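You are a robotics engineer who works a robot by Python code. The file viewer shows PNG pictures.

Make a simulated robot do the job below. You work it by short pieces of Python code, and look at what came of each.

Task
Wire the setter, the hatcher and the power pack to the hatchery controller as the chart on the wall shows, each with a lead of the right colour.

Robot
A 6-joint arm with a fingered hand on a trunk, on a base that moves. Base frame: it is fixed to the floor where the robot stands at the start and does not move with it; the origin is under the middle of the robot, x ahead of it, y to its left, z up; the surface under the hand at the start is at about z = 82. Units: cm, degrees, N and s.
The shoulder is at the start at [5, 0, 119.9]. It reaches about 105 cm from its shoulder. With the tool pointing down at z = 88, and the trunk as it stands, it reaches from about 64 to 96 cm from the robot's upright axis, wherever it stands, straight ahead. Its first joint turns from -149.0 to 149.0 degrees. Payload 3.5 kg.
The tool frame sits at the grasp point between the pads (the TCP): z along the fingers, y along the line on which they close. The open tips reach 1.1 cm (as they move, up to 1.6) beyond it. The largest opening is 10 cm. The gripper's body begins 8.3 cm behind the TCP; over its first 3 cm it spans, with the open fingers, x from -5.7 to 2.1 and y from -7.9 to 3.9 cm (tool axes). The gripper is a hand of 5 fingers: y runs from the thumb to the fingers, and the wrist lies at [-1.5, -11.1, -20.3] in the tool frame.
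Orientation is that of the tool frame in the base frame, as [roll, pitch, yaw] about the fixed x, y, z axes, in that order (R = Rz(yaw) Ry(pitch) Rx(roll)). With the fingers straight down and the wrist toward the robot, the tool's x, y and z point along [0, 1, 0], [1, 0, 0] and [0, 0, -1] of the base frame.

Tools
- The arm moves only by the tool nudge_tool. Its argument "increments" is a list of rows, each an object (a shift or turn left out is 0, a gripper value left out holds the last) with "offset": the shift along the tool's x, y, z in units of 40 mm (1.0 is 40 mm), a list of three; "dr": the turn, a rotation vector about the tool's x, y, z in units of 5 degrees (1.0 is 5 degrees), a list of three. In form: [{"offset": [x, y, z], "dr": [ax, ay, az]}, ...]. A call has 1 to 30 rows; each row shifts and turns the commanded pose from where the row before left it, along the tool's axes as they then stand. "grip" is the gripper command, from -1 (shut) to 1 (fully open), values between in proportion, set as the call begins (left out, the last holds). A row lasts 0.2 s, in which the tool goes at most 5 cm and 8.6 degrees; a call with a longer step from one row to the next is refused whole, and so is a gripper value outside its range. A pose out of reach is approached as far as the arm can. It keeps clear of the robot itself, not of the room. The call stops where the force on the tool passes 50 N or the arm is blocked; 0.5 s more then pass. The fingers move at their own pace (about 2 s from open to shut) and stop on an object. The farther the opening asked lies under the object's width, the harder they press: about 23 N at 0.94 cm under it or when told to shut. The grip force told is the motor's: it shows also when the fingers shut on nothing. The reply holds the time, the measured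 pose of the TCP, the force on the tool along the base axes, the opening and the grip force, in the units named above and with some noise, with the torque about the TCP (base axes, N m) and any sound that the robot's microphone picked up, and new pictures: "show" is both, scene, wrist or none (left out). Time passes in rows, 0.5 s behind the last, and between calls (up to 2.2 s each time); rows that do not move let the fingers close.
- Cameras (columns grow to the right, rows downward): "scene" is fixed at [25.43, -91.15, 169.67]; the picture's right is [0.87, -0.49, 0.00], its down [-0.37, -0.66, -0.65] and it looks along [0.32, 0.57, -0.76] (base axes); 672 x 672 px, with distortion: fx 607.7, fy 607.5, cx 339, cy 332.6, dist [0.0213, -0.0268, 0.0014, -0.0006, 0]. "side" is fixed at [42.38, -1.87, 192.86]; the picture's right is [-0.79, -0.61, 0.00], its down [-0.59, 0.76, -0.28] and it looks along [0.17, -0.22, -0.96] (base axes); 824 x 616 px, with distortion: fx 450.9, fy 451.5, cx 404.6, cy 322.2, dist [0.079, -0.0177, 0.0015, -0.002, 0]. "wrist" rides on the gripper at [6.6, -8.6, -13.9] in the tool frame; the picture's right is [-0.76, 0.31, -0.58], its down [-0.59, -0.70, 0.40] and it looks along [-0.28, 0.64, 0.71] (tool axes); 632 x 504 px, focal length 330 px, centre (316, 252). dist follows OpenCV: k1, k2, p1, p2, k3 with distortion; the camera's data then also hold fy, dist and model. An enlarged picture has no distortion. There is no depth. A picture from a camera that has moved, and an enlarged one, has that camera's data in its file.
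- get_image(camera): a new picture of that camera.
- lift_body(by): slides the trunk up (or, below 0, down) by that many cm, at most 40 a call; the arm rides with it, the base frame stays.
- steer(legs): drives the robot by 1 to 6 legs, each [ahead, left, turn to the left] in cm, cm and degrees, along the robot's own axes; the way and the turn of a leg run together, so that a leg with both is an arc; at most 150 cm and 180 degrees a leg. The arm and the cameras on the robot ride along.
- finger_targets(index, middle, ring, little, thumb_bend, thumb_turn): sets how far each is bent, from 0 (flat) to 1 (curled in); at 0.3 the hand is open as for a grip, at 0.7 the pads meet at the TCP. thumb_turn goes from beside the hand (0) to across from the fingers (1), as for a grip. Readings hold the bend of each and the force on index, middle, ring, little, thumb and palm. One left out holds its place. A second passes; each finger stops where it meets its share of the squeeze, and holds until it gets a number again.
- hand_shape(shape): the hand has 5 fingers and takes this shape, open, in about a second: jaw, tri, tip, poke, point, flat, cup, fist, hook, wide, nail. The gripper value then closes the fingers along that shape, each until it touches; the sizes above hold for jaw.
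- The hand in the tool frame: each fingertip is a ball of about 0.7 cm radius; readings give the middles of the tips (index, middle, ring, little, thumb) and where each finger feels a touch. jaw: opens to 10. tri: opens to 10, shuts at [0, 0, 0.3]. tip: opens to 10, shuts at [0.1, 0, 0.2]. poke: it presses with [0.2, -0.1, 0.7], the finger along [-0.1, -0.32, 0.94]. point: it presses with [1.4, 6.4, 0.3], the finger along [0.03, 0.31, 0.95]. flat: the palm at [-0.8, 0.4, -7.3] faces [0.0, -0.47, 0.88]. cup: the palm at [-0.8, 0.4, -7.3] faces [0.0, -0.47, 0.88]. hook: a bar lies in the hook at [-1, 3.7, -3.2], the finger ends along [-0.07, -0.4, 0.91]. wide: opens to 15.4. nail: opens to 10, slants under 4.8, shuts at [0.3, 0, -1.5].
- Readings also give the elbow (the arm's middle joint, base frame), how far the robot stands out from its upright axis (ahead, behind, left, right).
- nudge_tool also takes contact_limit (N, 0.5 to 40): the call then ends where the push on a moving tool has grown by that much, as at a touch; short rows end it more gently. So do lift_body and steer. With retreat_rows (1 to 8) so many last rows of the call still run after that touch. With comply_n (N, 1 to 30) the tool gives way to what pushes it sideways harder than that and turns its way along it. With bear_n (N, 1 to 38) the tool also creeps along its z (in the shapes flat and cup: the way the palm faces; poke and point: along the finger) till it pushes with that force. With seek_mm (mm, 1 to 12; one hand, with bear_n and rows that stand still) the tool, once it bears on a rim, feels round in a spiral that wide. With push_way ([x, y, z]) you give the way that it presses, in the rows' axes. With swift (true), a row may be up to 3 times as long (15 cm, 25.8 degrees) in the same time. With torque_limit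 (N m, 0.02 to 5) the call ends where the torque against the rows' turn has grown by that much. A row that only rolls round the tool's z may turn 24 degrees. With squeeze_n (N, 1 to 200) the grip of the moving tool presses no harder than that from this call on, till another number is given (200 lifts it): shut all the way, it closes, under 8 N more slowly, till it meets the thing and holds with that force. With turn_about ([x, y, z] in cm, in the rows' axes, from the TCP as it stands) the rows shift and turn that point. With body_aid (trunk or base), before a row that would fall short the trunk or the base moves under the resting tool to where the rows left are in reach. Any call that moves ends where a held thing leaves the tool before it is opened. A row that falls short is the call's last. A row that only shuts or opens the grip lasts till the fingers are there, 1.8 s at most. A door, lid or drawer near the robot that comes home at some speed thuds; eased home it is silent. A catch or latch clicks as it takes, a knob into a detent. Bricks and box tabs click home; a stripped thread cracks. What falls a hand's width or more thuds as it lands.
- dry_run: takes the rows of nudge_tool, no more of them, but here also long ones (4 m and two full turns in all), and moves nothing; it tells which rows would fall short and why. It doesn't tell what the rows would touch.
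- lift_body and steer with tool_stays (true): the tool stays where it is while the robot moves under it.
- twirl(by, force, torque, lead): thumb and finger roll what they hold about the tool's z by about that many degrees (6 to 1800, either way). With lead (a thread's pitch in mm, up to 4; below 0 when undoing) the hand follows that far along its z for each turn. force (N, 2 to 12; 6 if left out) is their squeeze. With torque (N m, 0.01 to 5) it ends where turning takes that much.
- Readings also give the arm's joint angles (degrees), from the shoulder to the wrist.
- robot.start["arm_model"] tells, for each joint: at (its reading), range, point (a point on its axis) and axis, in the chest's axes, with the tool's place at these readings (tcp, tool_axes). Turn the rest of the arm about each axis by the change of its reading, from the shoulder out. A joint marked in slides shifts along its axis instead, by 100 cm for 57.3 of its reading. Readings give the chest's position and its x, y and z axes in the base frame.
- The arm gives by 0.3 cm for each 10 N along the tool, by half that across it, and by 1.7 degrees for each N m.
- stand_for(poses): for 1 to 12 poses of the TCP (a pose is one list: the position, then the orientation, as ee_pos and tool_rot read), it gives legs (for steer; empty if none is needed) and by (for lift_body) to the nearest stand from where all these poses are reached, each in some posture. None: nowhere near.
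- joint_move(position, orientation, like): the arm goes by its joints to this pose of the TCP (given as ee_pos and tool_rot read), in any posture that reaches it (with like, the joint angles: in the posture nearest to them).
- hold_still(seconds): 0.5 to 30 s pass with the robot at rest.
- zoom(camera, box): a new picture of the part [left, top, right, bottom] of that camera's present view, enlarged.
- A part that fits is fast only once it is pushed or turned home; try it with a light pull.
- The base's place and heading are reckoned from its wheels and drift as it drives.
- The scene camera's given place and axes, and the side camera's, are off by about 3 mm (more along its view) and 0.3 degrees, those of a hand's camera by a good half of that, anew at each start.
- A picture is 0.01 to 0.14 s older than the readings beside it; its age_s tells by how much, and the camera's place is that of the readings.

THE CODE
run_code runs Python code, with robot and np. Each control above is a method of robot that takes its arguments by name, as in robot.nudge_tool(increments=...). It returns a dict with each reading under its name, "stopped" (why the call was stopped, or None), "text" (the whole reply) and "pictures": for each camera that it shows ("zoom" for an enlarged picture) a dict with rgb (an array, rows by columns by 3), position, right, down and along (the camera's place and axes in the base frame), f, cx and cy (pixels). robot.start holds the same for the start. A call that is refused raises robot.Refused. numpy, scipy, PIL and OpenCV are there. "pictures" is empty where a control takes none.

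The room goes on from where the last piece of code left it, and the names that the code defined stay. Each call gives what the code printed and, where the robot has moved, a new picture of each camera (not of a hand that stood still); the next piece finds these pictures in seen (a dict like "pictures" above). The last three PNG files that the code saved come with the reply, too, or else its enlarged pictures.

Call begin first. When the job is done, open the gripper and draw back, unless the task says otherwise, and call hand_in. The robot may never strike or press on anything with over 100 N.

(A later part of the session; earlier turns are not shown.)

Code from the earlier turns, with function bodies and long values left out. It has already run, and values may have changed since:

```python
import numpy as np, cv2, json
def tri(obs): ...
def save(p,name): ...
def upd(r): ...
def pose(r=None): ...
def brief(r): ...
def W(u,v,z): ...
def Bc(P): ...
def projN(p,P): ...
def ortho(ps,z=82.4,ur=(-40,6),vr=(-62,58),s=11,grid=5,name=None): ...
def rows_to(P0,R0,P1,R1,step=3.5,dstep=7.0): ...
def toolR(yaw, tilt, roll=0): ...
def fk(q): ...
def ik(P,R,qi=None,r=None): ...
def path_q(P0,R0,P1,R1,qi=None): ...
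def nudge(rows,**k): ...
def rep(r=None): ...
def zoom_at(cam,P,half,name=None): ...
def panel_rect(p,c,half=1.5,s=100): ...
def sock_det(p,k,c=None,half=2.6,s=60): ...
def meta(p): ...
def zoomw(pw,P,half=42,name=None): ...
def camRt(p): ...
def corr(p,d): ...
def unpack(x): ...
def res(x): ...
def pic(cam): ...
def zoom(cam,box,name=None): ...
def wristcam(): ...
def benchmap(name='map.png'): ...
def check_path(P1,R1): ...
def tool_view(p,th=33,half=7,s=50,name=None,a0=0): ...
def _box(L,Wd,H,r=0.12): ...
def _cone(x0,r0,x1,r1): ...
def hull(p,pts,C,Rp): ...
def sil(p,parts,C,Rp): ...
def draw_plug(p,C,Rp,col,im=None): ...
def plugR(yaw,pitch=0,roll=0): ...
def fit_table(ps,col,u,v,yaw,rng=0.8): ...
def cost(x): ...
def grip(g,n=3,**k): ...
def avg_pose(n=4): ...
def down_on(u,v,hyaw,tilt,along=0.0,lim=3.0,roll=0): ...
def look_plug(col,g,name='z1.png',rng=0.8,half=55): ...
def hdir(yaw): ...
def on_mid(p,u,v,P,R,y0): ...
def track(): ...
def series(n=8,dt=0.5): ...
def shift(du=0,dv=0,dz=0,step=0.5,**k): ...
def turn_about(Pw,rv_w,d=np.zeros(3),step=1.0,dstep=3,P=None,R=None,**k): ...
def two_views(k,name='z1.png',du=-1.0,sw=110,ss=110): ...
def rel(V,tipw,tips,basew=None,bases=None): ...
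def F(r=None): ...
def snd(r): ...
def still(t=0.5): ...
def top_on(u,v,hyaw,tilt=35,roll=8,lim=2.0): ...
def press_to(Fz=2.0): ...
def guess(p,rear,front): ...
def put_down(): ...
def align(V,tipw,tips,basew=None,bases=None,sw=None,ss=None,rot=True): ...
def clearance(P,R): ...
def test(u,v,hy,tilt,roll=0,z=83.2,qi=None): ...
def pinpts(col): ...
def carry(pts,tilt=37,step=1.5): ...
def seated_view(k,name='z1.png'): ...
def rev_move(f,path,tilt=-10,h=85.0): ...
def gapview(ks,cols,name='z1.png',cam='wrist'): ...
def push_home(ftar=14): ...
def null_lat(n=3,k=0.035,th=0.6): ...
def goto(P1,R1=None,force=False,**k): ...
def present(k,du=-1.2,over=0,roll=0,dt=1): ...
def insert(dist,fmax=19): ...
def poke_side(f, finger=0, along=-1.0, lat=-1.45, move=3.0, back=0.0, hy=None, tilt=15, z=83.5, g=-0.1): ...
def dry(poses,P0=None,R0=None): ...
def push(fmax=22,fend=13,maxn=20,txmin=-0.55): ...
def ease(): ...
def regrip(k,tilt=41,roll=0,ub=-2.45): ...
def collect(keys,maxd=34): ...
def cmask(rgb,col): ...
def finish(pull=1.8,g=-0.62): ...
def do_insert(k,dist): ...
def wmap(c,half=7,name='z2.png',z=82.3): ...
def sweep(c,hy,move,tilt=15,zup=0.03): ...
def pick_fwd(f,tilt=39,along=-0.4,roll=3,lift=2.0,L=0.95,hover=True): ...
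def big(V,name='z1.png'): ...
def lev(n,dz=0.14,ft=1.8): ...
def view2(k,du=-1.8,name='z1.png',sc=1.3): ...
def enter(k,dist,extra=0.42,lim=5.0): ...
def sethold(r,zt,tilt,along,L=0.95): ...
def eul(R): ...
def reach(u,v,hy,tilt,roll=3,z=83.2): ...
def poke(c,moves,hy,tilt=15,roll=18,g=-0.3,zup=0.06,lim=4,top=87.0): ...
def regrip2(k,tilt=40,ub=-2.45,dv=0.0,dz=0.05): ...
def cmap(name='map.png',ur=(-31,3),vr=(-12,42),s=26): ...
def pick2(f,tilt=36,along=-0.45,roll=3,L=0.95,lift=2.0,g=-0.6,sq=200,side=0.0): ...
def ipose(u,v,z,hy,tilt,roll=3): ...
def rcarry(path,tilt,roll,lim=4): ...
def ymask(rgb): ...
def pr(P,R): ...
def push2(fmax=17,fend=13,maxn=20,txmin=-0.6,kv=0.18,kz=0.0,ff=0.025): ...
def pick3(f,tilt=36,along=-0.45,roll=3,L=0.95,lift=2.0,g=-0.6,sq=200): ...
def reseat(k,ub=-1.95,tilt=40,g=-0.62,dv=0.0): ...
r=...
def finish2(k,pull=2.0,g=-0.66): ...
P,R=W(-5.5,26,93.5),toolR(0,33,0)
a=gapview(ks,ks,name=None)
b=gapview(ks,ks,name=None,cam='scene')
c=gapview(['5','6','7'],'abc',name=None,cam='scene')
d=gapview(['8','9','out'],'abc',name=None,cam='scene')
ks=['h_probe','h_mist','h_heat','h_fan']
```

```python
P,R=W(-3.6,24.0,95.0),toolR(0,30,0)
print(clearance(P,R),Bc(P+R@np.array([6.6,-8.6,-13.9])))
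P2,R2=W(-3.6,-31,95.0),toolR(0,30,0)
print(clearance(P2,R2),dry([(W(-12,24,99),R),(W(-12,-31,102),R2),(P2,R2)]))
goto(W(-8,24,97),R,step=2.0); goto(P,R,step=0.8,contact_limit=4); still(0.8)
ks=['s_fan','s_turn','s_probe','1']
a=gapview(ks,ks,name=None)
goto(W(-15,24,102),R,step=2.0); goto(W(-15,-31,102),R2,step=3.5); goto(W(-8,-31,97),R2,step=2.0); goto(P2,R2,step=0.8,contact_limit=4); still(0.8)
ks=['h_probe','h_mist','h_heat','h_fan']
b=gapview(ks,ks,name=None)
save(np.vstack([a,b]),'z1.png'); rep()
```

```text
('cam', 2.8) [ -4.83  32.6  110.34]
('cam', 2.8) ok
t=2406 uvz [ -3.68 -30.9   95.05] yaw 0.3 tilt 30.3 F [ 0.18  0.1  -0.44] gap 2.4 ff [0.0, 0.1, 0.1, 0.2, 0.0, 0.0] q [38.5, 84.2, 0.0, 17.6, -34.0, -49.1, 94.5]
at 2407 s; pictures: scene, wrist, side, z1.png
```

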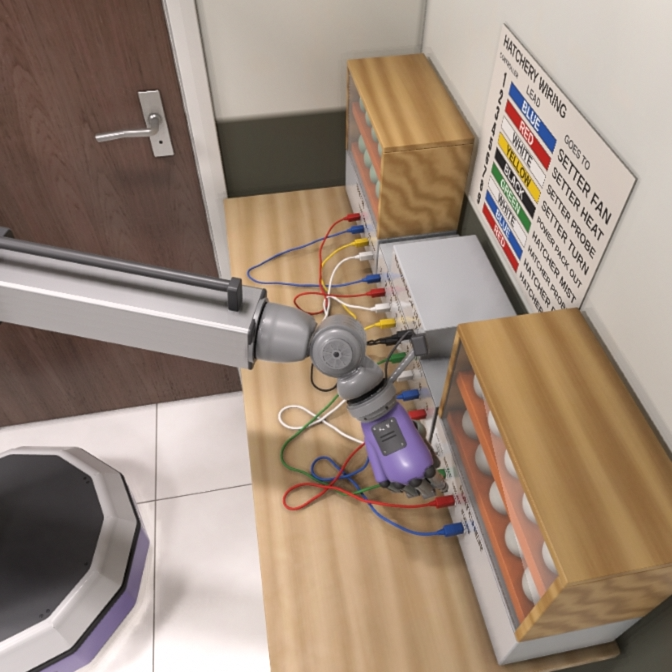

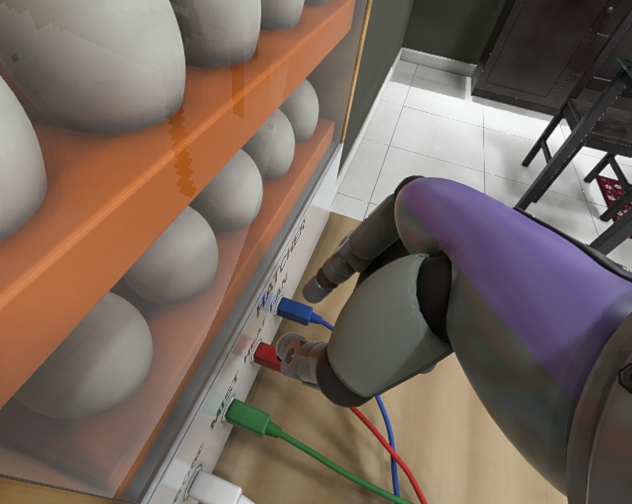

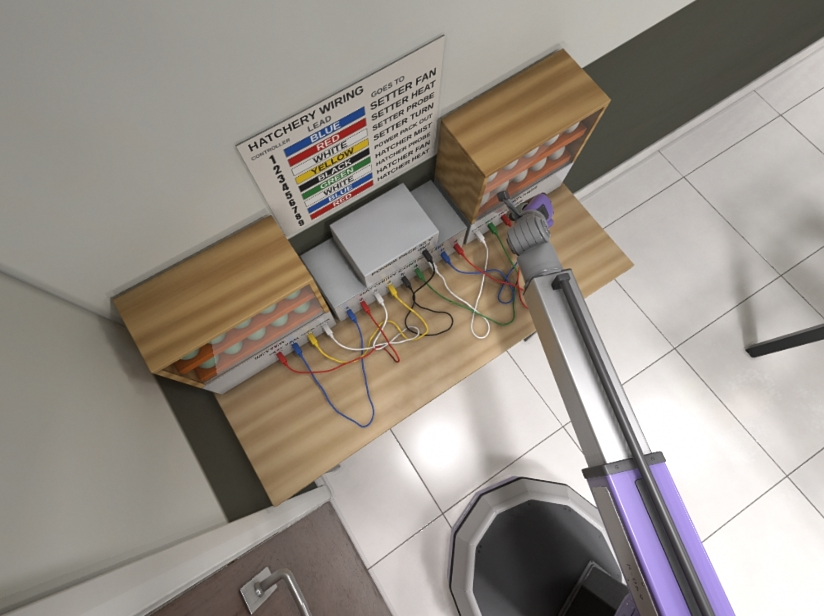

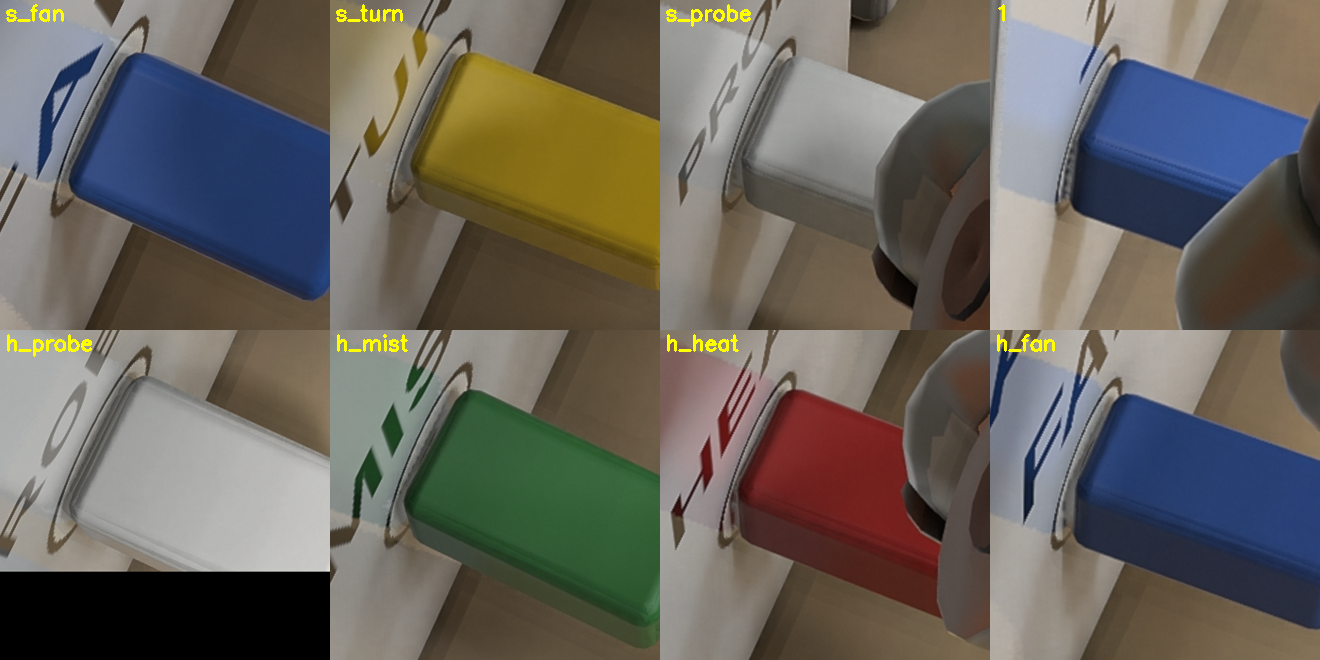

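```python
goto(W(-7,-29,95),toolR(0,38,0),step=1.5)
r=reseat('h_mist',ub=-1.85,g=-0.66,dv=-0.05)
V=two_views('h_mist',du=-1.3)
```

```text
('thumb', 2.9)
t=2422 uvz [ -2.13 -27.02  86.91] yaw 0.0 tilt 39.8 F [-0.01 -0.17  0.16] gap 1.59 ff [0.0, 0.1, 0.1, 0.0, 0.1, 0.0] q [36.0, 76.5, 0.0, 17.3, -44.0, -37.4, 112.6] 
err [ 0.05  0.08 -0.06]
socket px [146.74 209.04] [870.09 228.55] 0.29 0.35 tri [-0.08 -0.08  0.15]
at 2423 s; pictures: scene, wrist, side, z1.png
```

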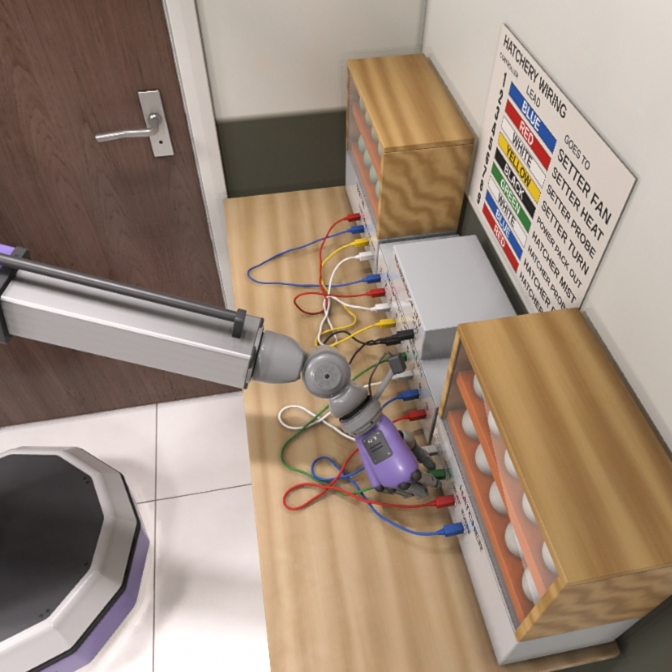

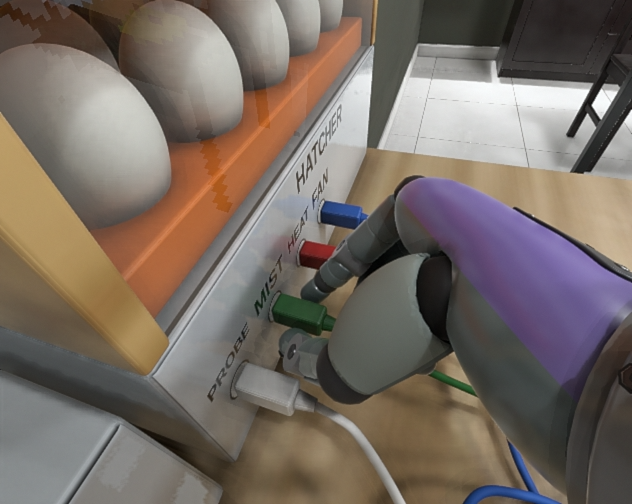

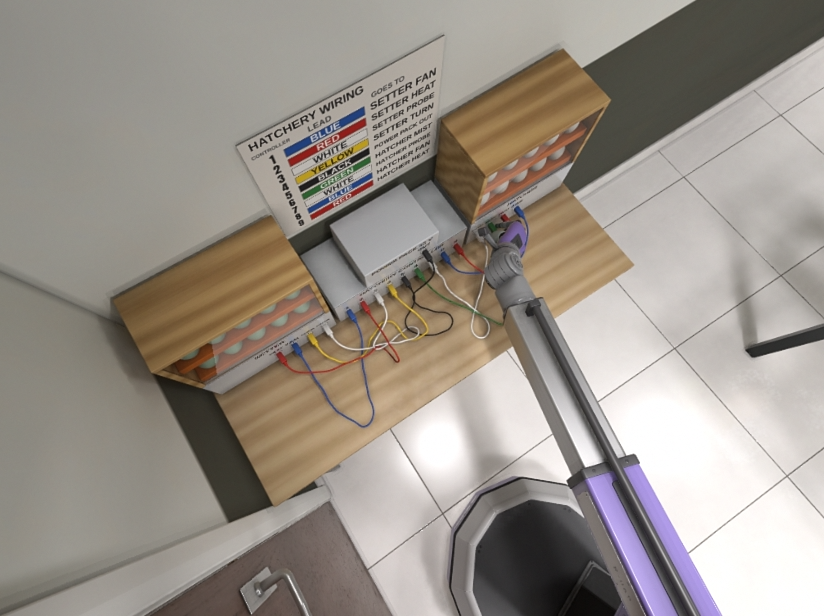

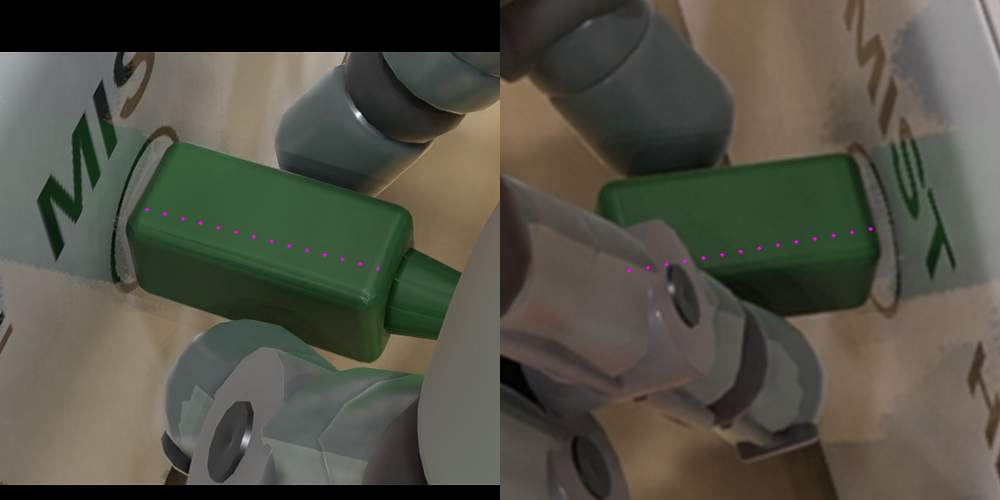

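```python
def press_release(k,fend=11,g=-0.66):
    r=grip(-1,n=8,squeeze_n=200);rep();print(r['fingertips'][0],r['fingertips'][4],snd(r));still();print(F())
    for i in range(8):
        r=shift(du=0.15,step=0.1);s=snd(r);r=still();s+=snd(r)
        print(Bc(pose()[0]),F(),r['fingertips'][0],r['fingertips'][4],s)
        if F()[0]<-fend: break
    two_views(k,du=-1.3,name='z2.png')
    for i in range(10):
        if F()[0]>-2.5: break
        shift(du=float(np.clip(F()[0]/36,-0.3,-0.05)),step=0.15);still()
    print('eased',F(),null_lat(2))
    r=grip(g,n=5);print(snd(r),r['finger forces'],r['finger_gap'])
    r=shift(du=-0.3,dz=1.8,step=0.4);print(r['finger forces'],snd(r));shift(du=-2.5,dz=3.0,step=1.0);grip(-0.2,n=2);grip(-0.58);rep()
press_release('h_mist')
goto(W(-4.2,-32,95.0),toolR(0,31,0),step=1.0,contact_limit=4); still(0.8)
ks=['h_probe','h_mist','h_heat','h_fan']
a=gapview(ks,ks,name=None)
goto(W(-16,-28,100),toolR(0,33,0),step=2.0); goto(W(-16,26,101),toolR(0,35,0),step=3.5); still(0.5)
b=gapview(ks,ks,name=None,cam='scene')
save(np.vstack([a,b]),'z1.png')
```

```text
t=2426 uvz [ -2.11 -27.07  86.92] yaw 0.0 tilt 39.8 F [ 0.42  0.07 -0.02] gap 1.54 ff [18.8, 0.2, 0.1, 0.1, 19.8, 0.1] q [36.0, 76.5, 0.0, 17.3, -43.9, -37.4, 112.5] 
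[0.09, 1.26, 0.31] [-0.04, -0.93, 0.23] []
[ 0.65  1.35 -0.03]
[ -2.1  -26.93  86.96] [-1.63  0.58  0.14] [0.09, 1.26, 0.31] [-0.09, -0.91, 0.2] []
[ -2.09 -26.93  86.94] [-2.7   0.9  -0.28] [0.09, 1.26, 0.31] [-0.09, -0.91, 0.2] []
[ -2.04 -26.96  86.98] [-7.15  0.1  -0.2 ] [0.09, 1.26, 0.31] [-0.09, -0.91, 0.2] []
[ -1.99 -26.99  86.99] [-9.37  0.5   0.19] [0.09, 1.26, 0.31] [-0.09, -0.91, 0.2] []
[ -1.9  -27.12  86.95] [-12.72   1.    -0.31] [0.09, 1.26, 0.31] [-0.15, -1.05, 0.2] []
socket px [142.48 202.6 ] [871.03 229.51] 0.31 0.23 tri [-0.06 -0.11  0.2 ]
eased [-1.33  0.91  0.08] [-2.48  1.07  0.02]
[] [0.0, 0.0, 0.0, 0.0, 0.0, 0.0] 2.16
[0.0, 0.0, 0.1, 0.0, 0.0, 0.0] []
t=2448 uvz [ -4.97 -26.87  91.77] yaw -0.0 tilt 39.9 F [-0.04  0.05  0.  ] gap 2.6 ff [0.1, 0.0, 0.0, 0.0, 0.0, 0.0] q [36.6, 79.6, 0.0, 15.2, -40.9, -39.4, 108.5]
at 2459 s; pictures: scene, wrist, side, z2.png, z1.png
```

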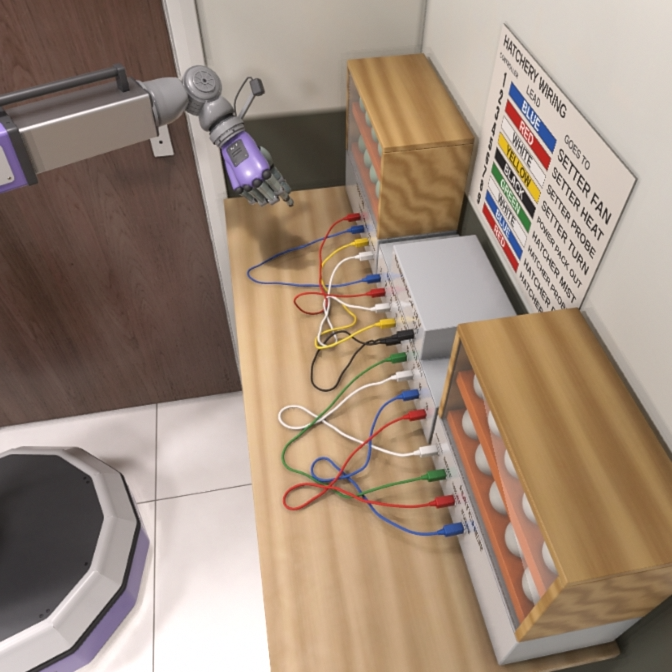

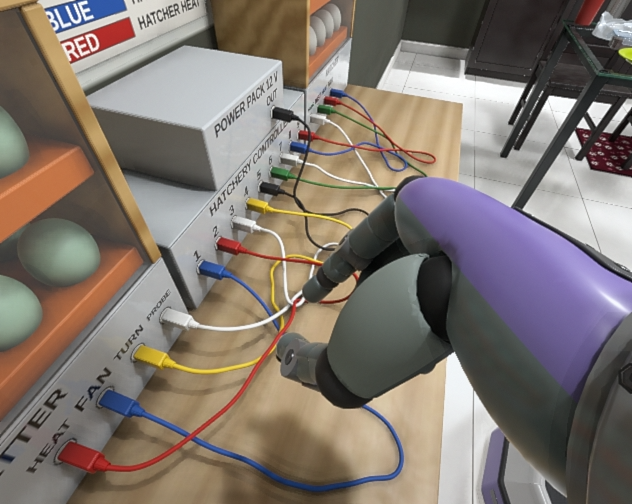

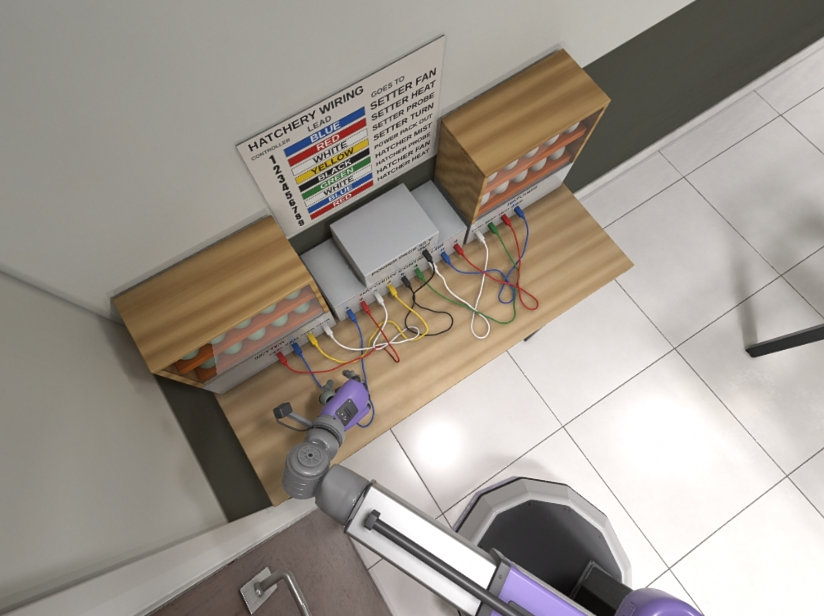

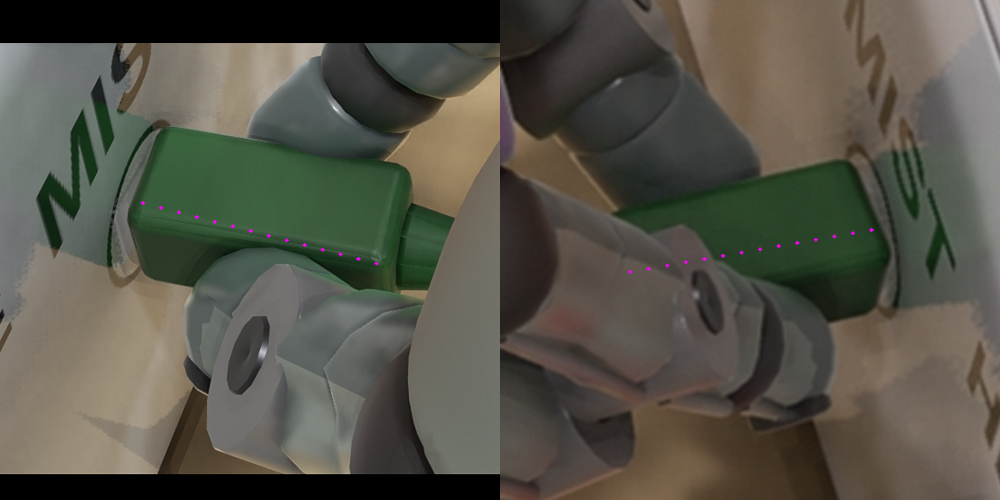

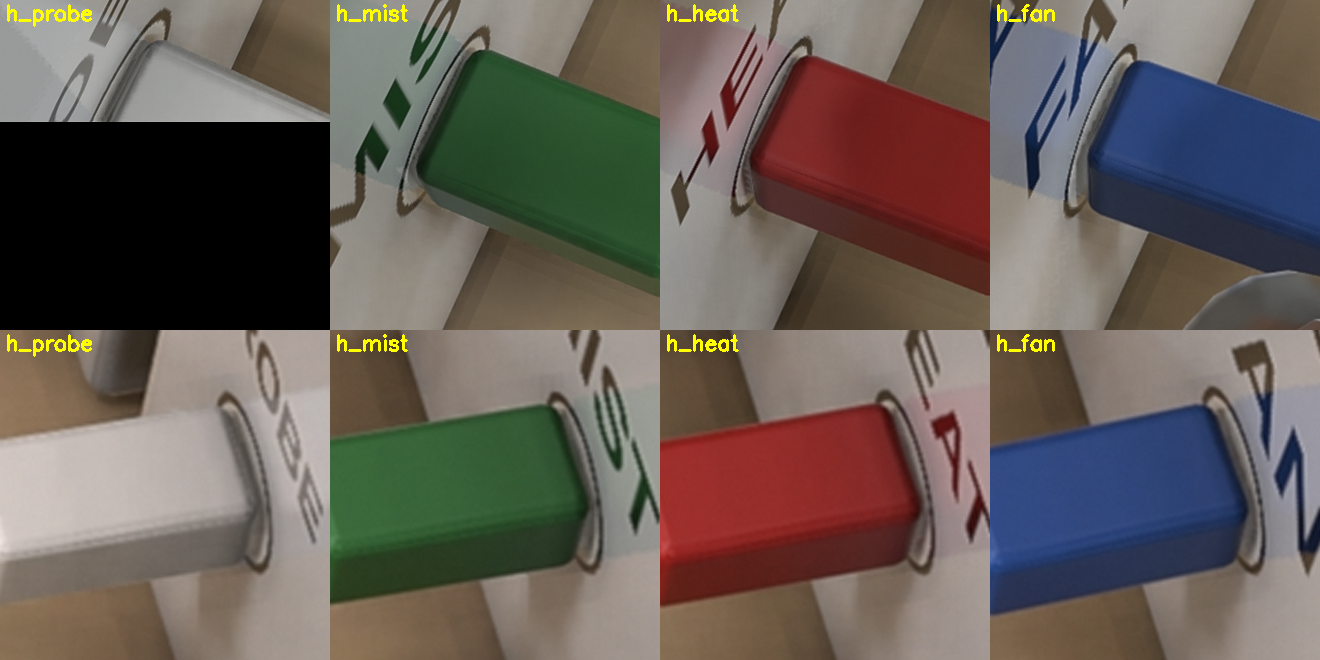

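```python
print(dry([(W(-6,31,93),toolR(0,40,0)),(W(-2,31,86.9),toolR(0,40,0))]))
goto(W(-7,30.5,94),toolR(0,40,0),step=1.5)
r=reseat('s_fan',ub=-1.85,g=-0.66,dv=-0.05)
V=two_views('s_fan',du=-1.3)
```

```text
would fall short: row 2 (row 2: joint 3 at its end (1 is at the shoulder); short by 1.7 cm and 0.0 degrees; th
('thumb', 2.9)
Traceback (most recent call last):
  File "code242", line 3, in <module>
    r=reseat('s_fan',ub=-1.85,g=-0.66,dv=-0.05)
  File "code235", line 5, in reseat
    goto(P+Z*4.5-N*2.0,R,step=1.2,fix=1);goto(P+Z*2.0,R,step=0.6,fix=2)
                                         ~~~~^^^^^^^^^^^^^^^^^^^^^^^^^^
  File "code64", line 9, in goto
    if 'would fall short' in t: raise RuntimeError(t.split('\n')[0])
                                ^^^^^^^^^^^^^^^^^^^^^^^^^^^^^^^^^^^^
RuntimeError: would fall short: row 1 (row 1: joint 3 at its end (1 is at the shoulder); short by 0.5 cm and 0.0 degrees; the last pose is in reach with the trunk moved by -5.0 cm; with body_aid the robot looks for a place from which the rows are in reach)
at 2465 s; pictures: scene, wrist, side
```

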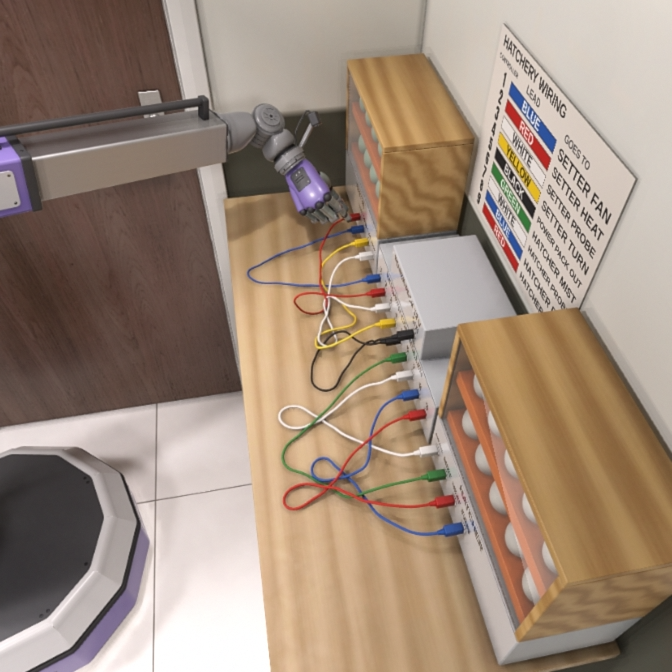

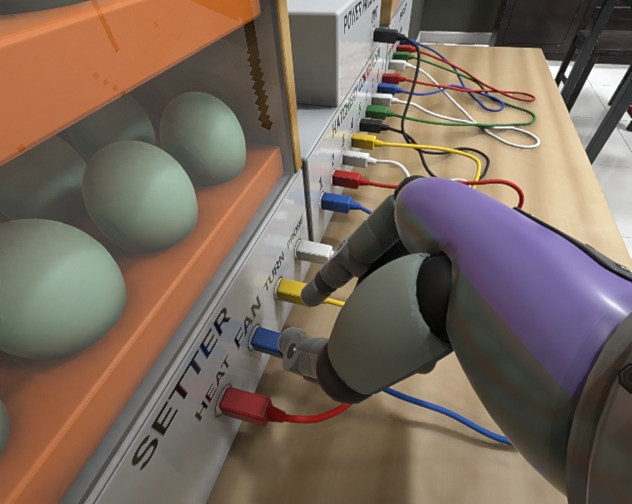

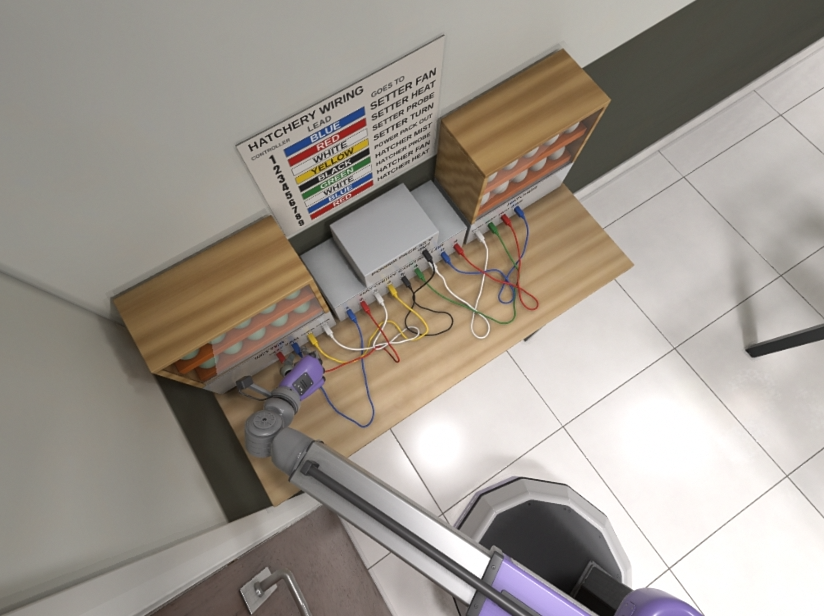

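```python
goto(W(-16,27,96),toolR(0,40,0),step=1.5)
r=robot.steer(legs=[[7,0,0]]); print(r['stopped']); still(0.6); rep()
print(dry([(W(-6,31,93),toolR(0,40,0)),(W(-1,31,86.9),toolR(0,40,0))]))
goto(W(-7,30.5,94),toolR(0,40,0),step=1.5)
r=reseat('s_fan',ub=-1.85,g=-0.66,dv=-0.05)
V=two_views('s_fan',du=-1.3)
```

```text
None
t=2470 uvz [-9.47 29.1  96.2 ] yaw 0.2 tilt 39.8 F [-0.14  0.26  0.14] gap 1.56 ff [0.0, 0.0, 0.1, 0.1, 0.0, 0.0] q [-9.3, 82.3, 0.0, 10.7, -52.7, -75.2, 142.4] 
ok
('thumb', 2.9)
t=2485 uvz [-2.04 30.89 87.08] yaw 0.1 tilt 39.7 F [0.03 0.16 0.27] gap 1.61 ff [0.0, 0.1, 0.0, 0.0, 0.0, 0.1] q [-7.9, 76.1, 0.0, 16.0, -54.5, -70.5, 146.9] 
err [-0.05  0.15 -0.15]
socket px [151.64 242.67] [872.67 235.42] 0.17 0.27 tri [-0.09  0.12 -0.15]
at 2486 s; pictures: scene, wrist, side, z1.png
```

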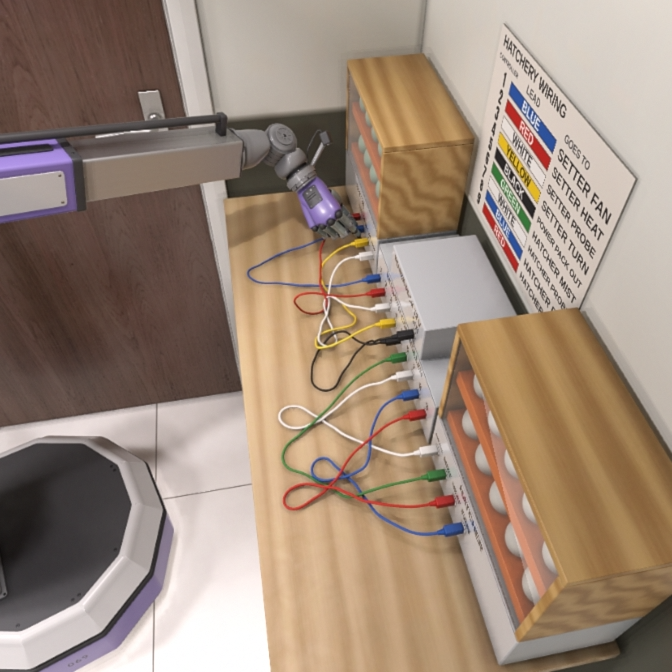

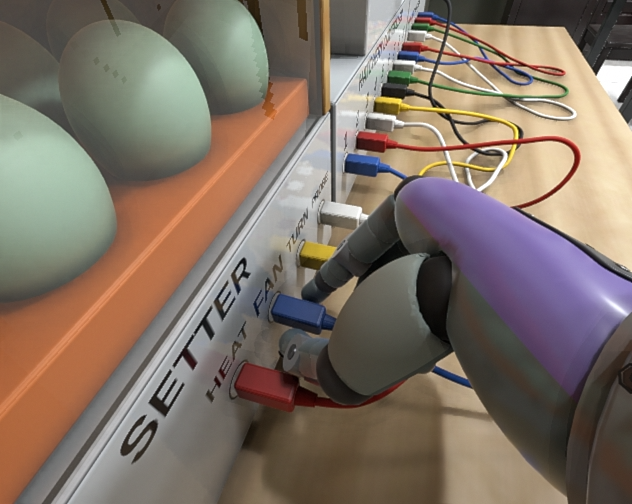

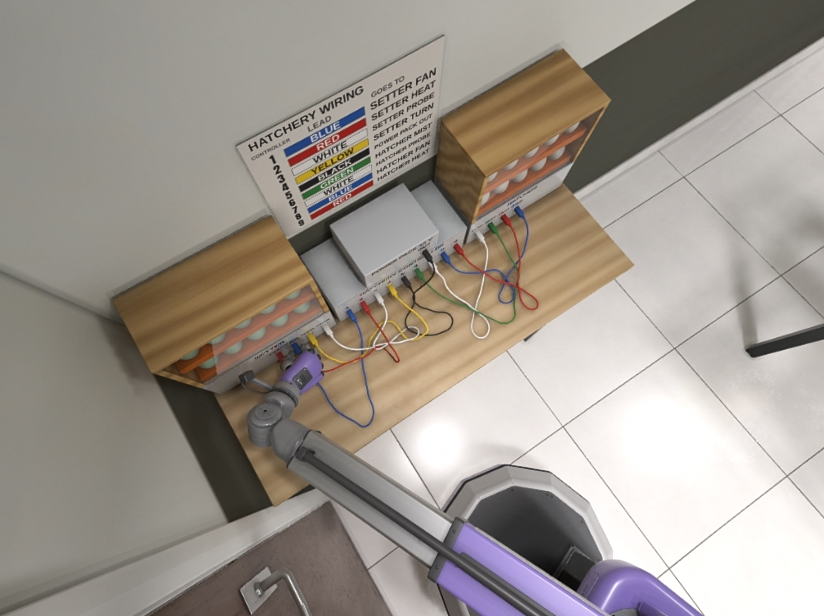

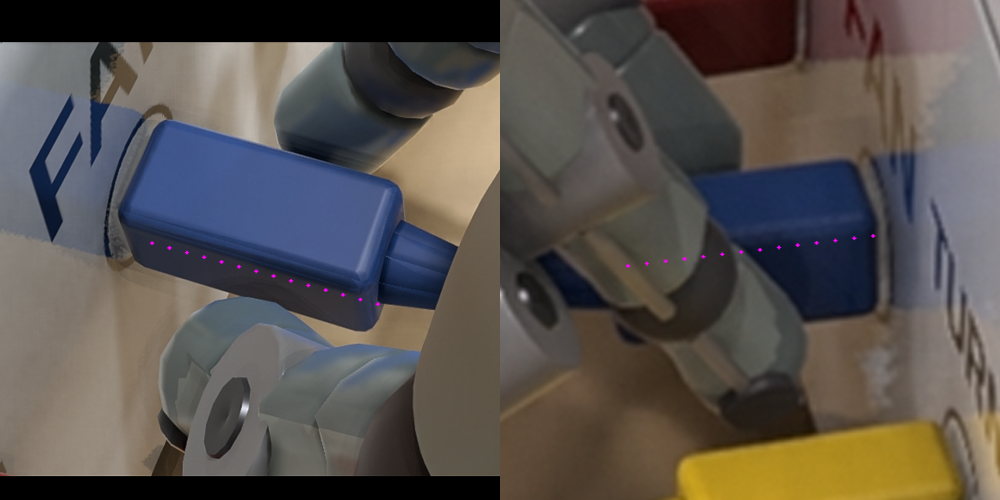

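```python
shift(dz=-0.12,step=0.12)
press_release('s_fan',fend=10)
goto(W(-4.0,27.5,95.0),toolR(0,31,0),step=1.0,contact_limit=4); still(0.8)
ks=['s_heat','s_fan','s_turn','s_probe']
a=gapview(ks,ks,name=None)
goto(W(-17,26,100),toolR(0,33,0),step=2.0); still(0.5)
b=gapview(ks,ks,name=None,cam='scene')
save(np.vstack([a,b]),'z1.png')
```

```text
t=2489 uvz [-2.01 30.94 86.83] yaw 0.0 tilt 39.7 F [-0.37  0.87 -0.07] gap 1.51 ff [17.7, 0.0, 0.0, 0.0, 19.5, 0.0] q [-8.0, 76.0, 0.0, 16.0, -54.5, -70.5, 147.0] 
[0.19, 1.42, 0.34] [-0.03, -0.76, 0.21] []
[-1.27  1.66  0.21]
[-1.97 30.93 86.85] [-3.14  2.72 -0.31] [0.28, 1.3, 0.32] [-0.03, -0.76, 0.21] []
[-1.88 30.99 86.9 ] [-6.81  1.65  0.06] [0.09, 1.3, 0.26] [-0.03, -0.76, 0.21] []
[-1.84 30.87 86.68] [-11.41   1.3   -0.01] [0.08, 1.27, 0.22] [-0.03, -0.76, 0.21] []
socket px [135.26 209.79] [874.43 236.47] 0.22 0.27 tri [ 0.01 -0.08  0.05]
eased [-2.3   2.05 -0.1 ] [-1.44  1.02  0.47]
[] [0.0, 0.0, 0.1, 0.1, 0.9, 0.1] 1.76
[0.0, 0.0, 0.1, 0.0, 0.0, 0.0] []
t=2508 uvz [-4.91 31.   91.53] yaw 0.1 tilt 39.8 F [ 0.24  0.04 -0.1 ] gap 2.62 ff [0.0, 0.0, 0.0, 0.1, 0.0, 0.0] q [-9.0, 79.1, 0.0, 14.0, -53.7, -73.1, 145.0]
at 2514 s; pictures: scene, wrist, side, z2.png, z1.png
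```

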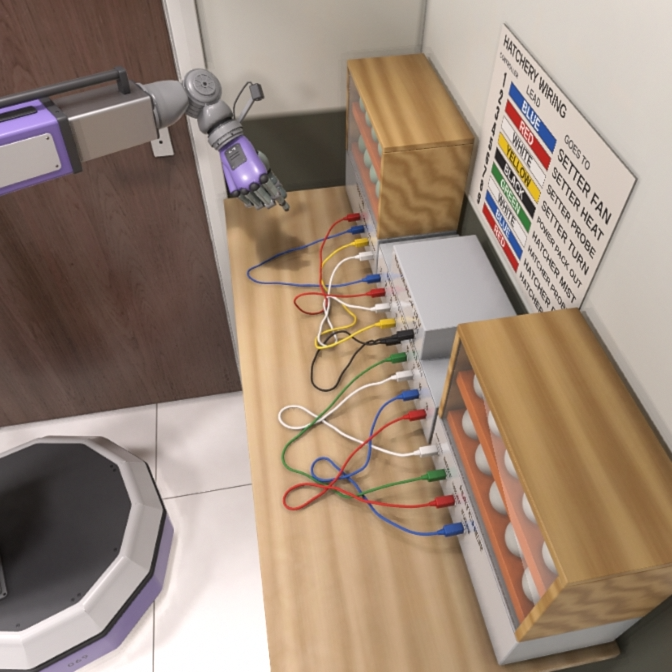

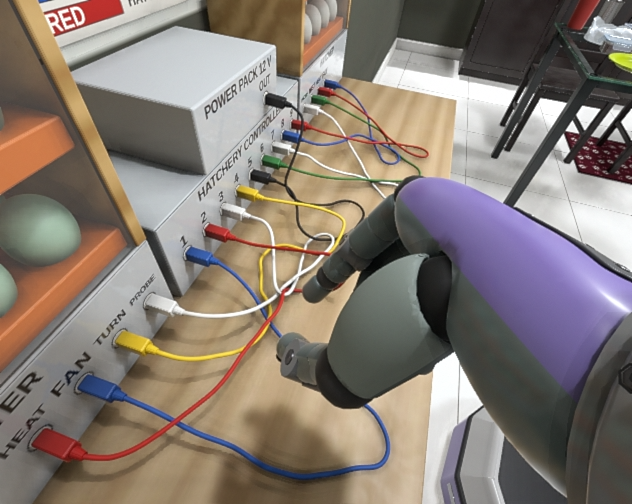

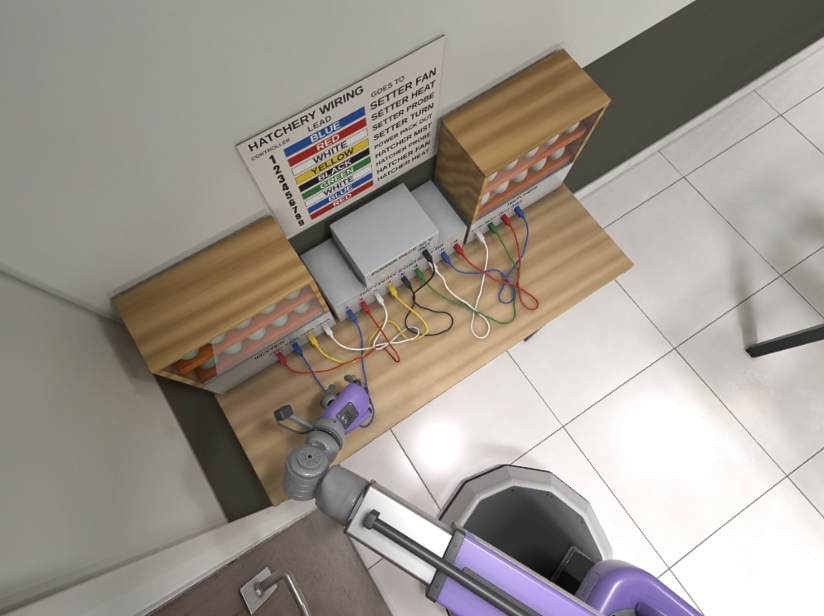

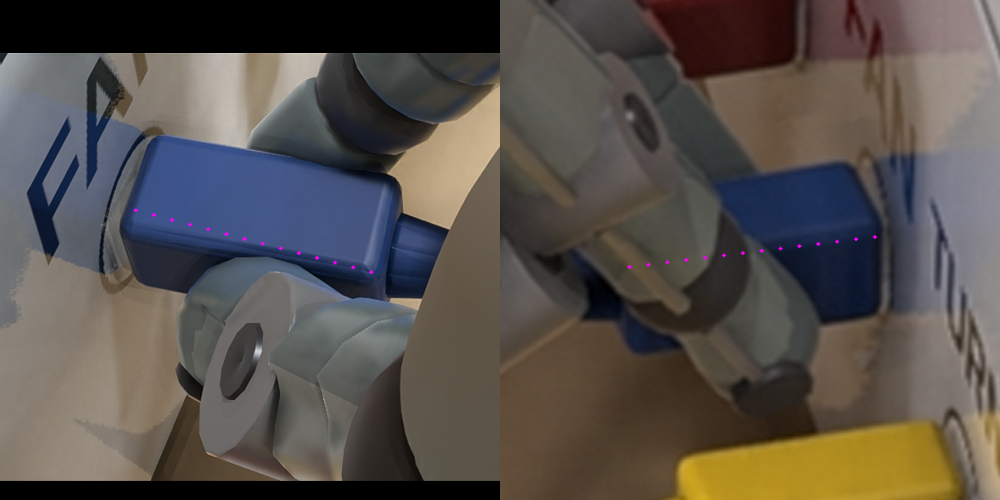

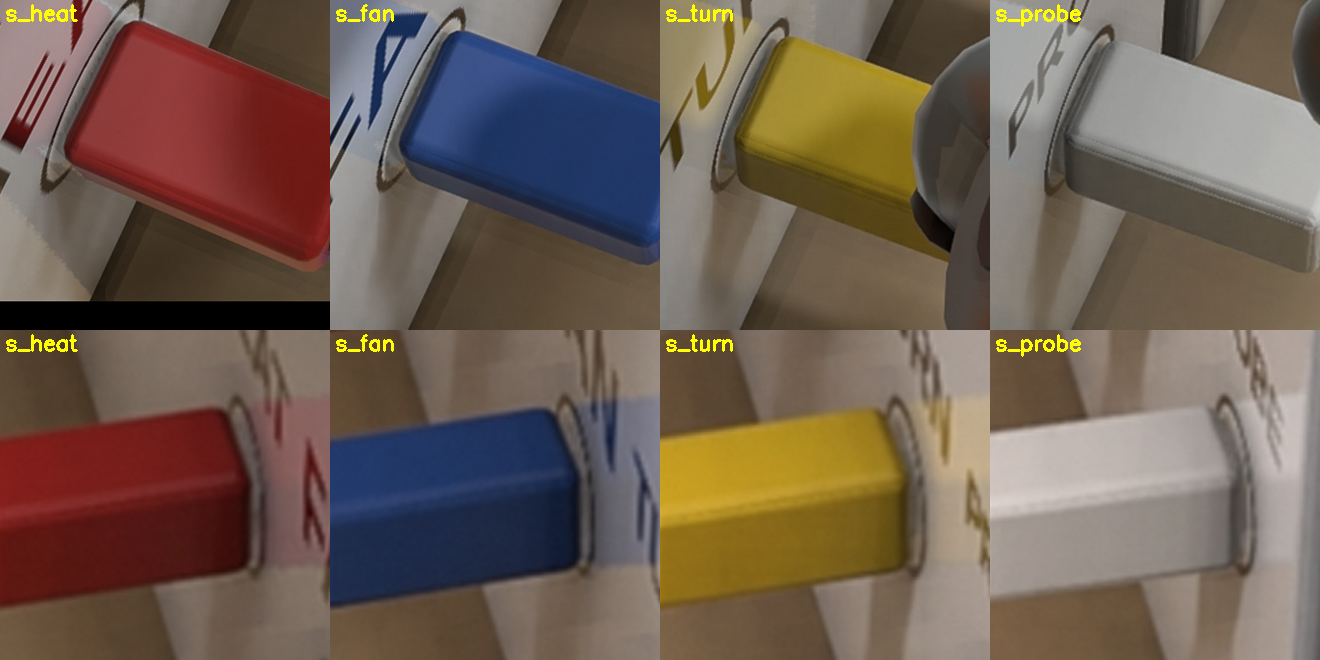

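```python
R=toolR(0,33,0)
P=W(-9,-3.5,97)
print(clearance(P,R))
goto(W(-17,5,101),R,step=3.0); goto(W(-16,-3.5,99),R,step=2.5); still(0.6)
ks=['4','5','6','out']
a=gapview(ks,ks,name=None)
goto(W(-16,8,103),R,step=2.5); goto(W(-5.5,9,102.5),R,step=1.5,contact_limit=4); still(0.6)
b=gapview(['5','6','7','out'],ks,name=None)
save(np.vstack([a,b]),'z1.png')
goto(W(-17,12,104),R,step=2.0)
r=robot.steer(legs=[[-12,0,0]]); print(r['stopped'])
r=grip(1,n=10,squeeze_n=200); still(2.0); rep()
zoom('scene',[460,20,660,350],'z2.png')
zoom('side',[240,170,580,450],'z3.png');
```

```text
('thumb', 9.9)
None
t=2535 uvz [-28.57   7.98 104.06] yaw -0.1 tilt 33.1 F [-0.15  0.3  -0.02] gap 9.91 ff [0.1, 0.0, 0.0, 0.0, 0.0, 0.0] q [3.9, 90.4, 0.0, 3.7, -45.8, -74.5, 122.4]
at 2535 s; pictures: scene, wrist, side, z1.png, z2.png, z3.png
```

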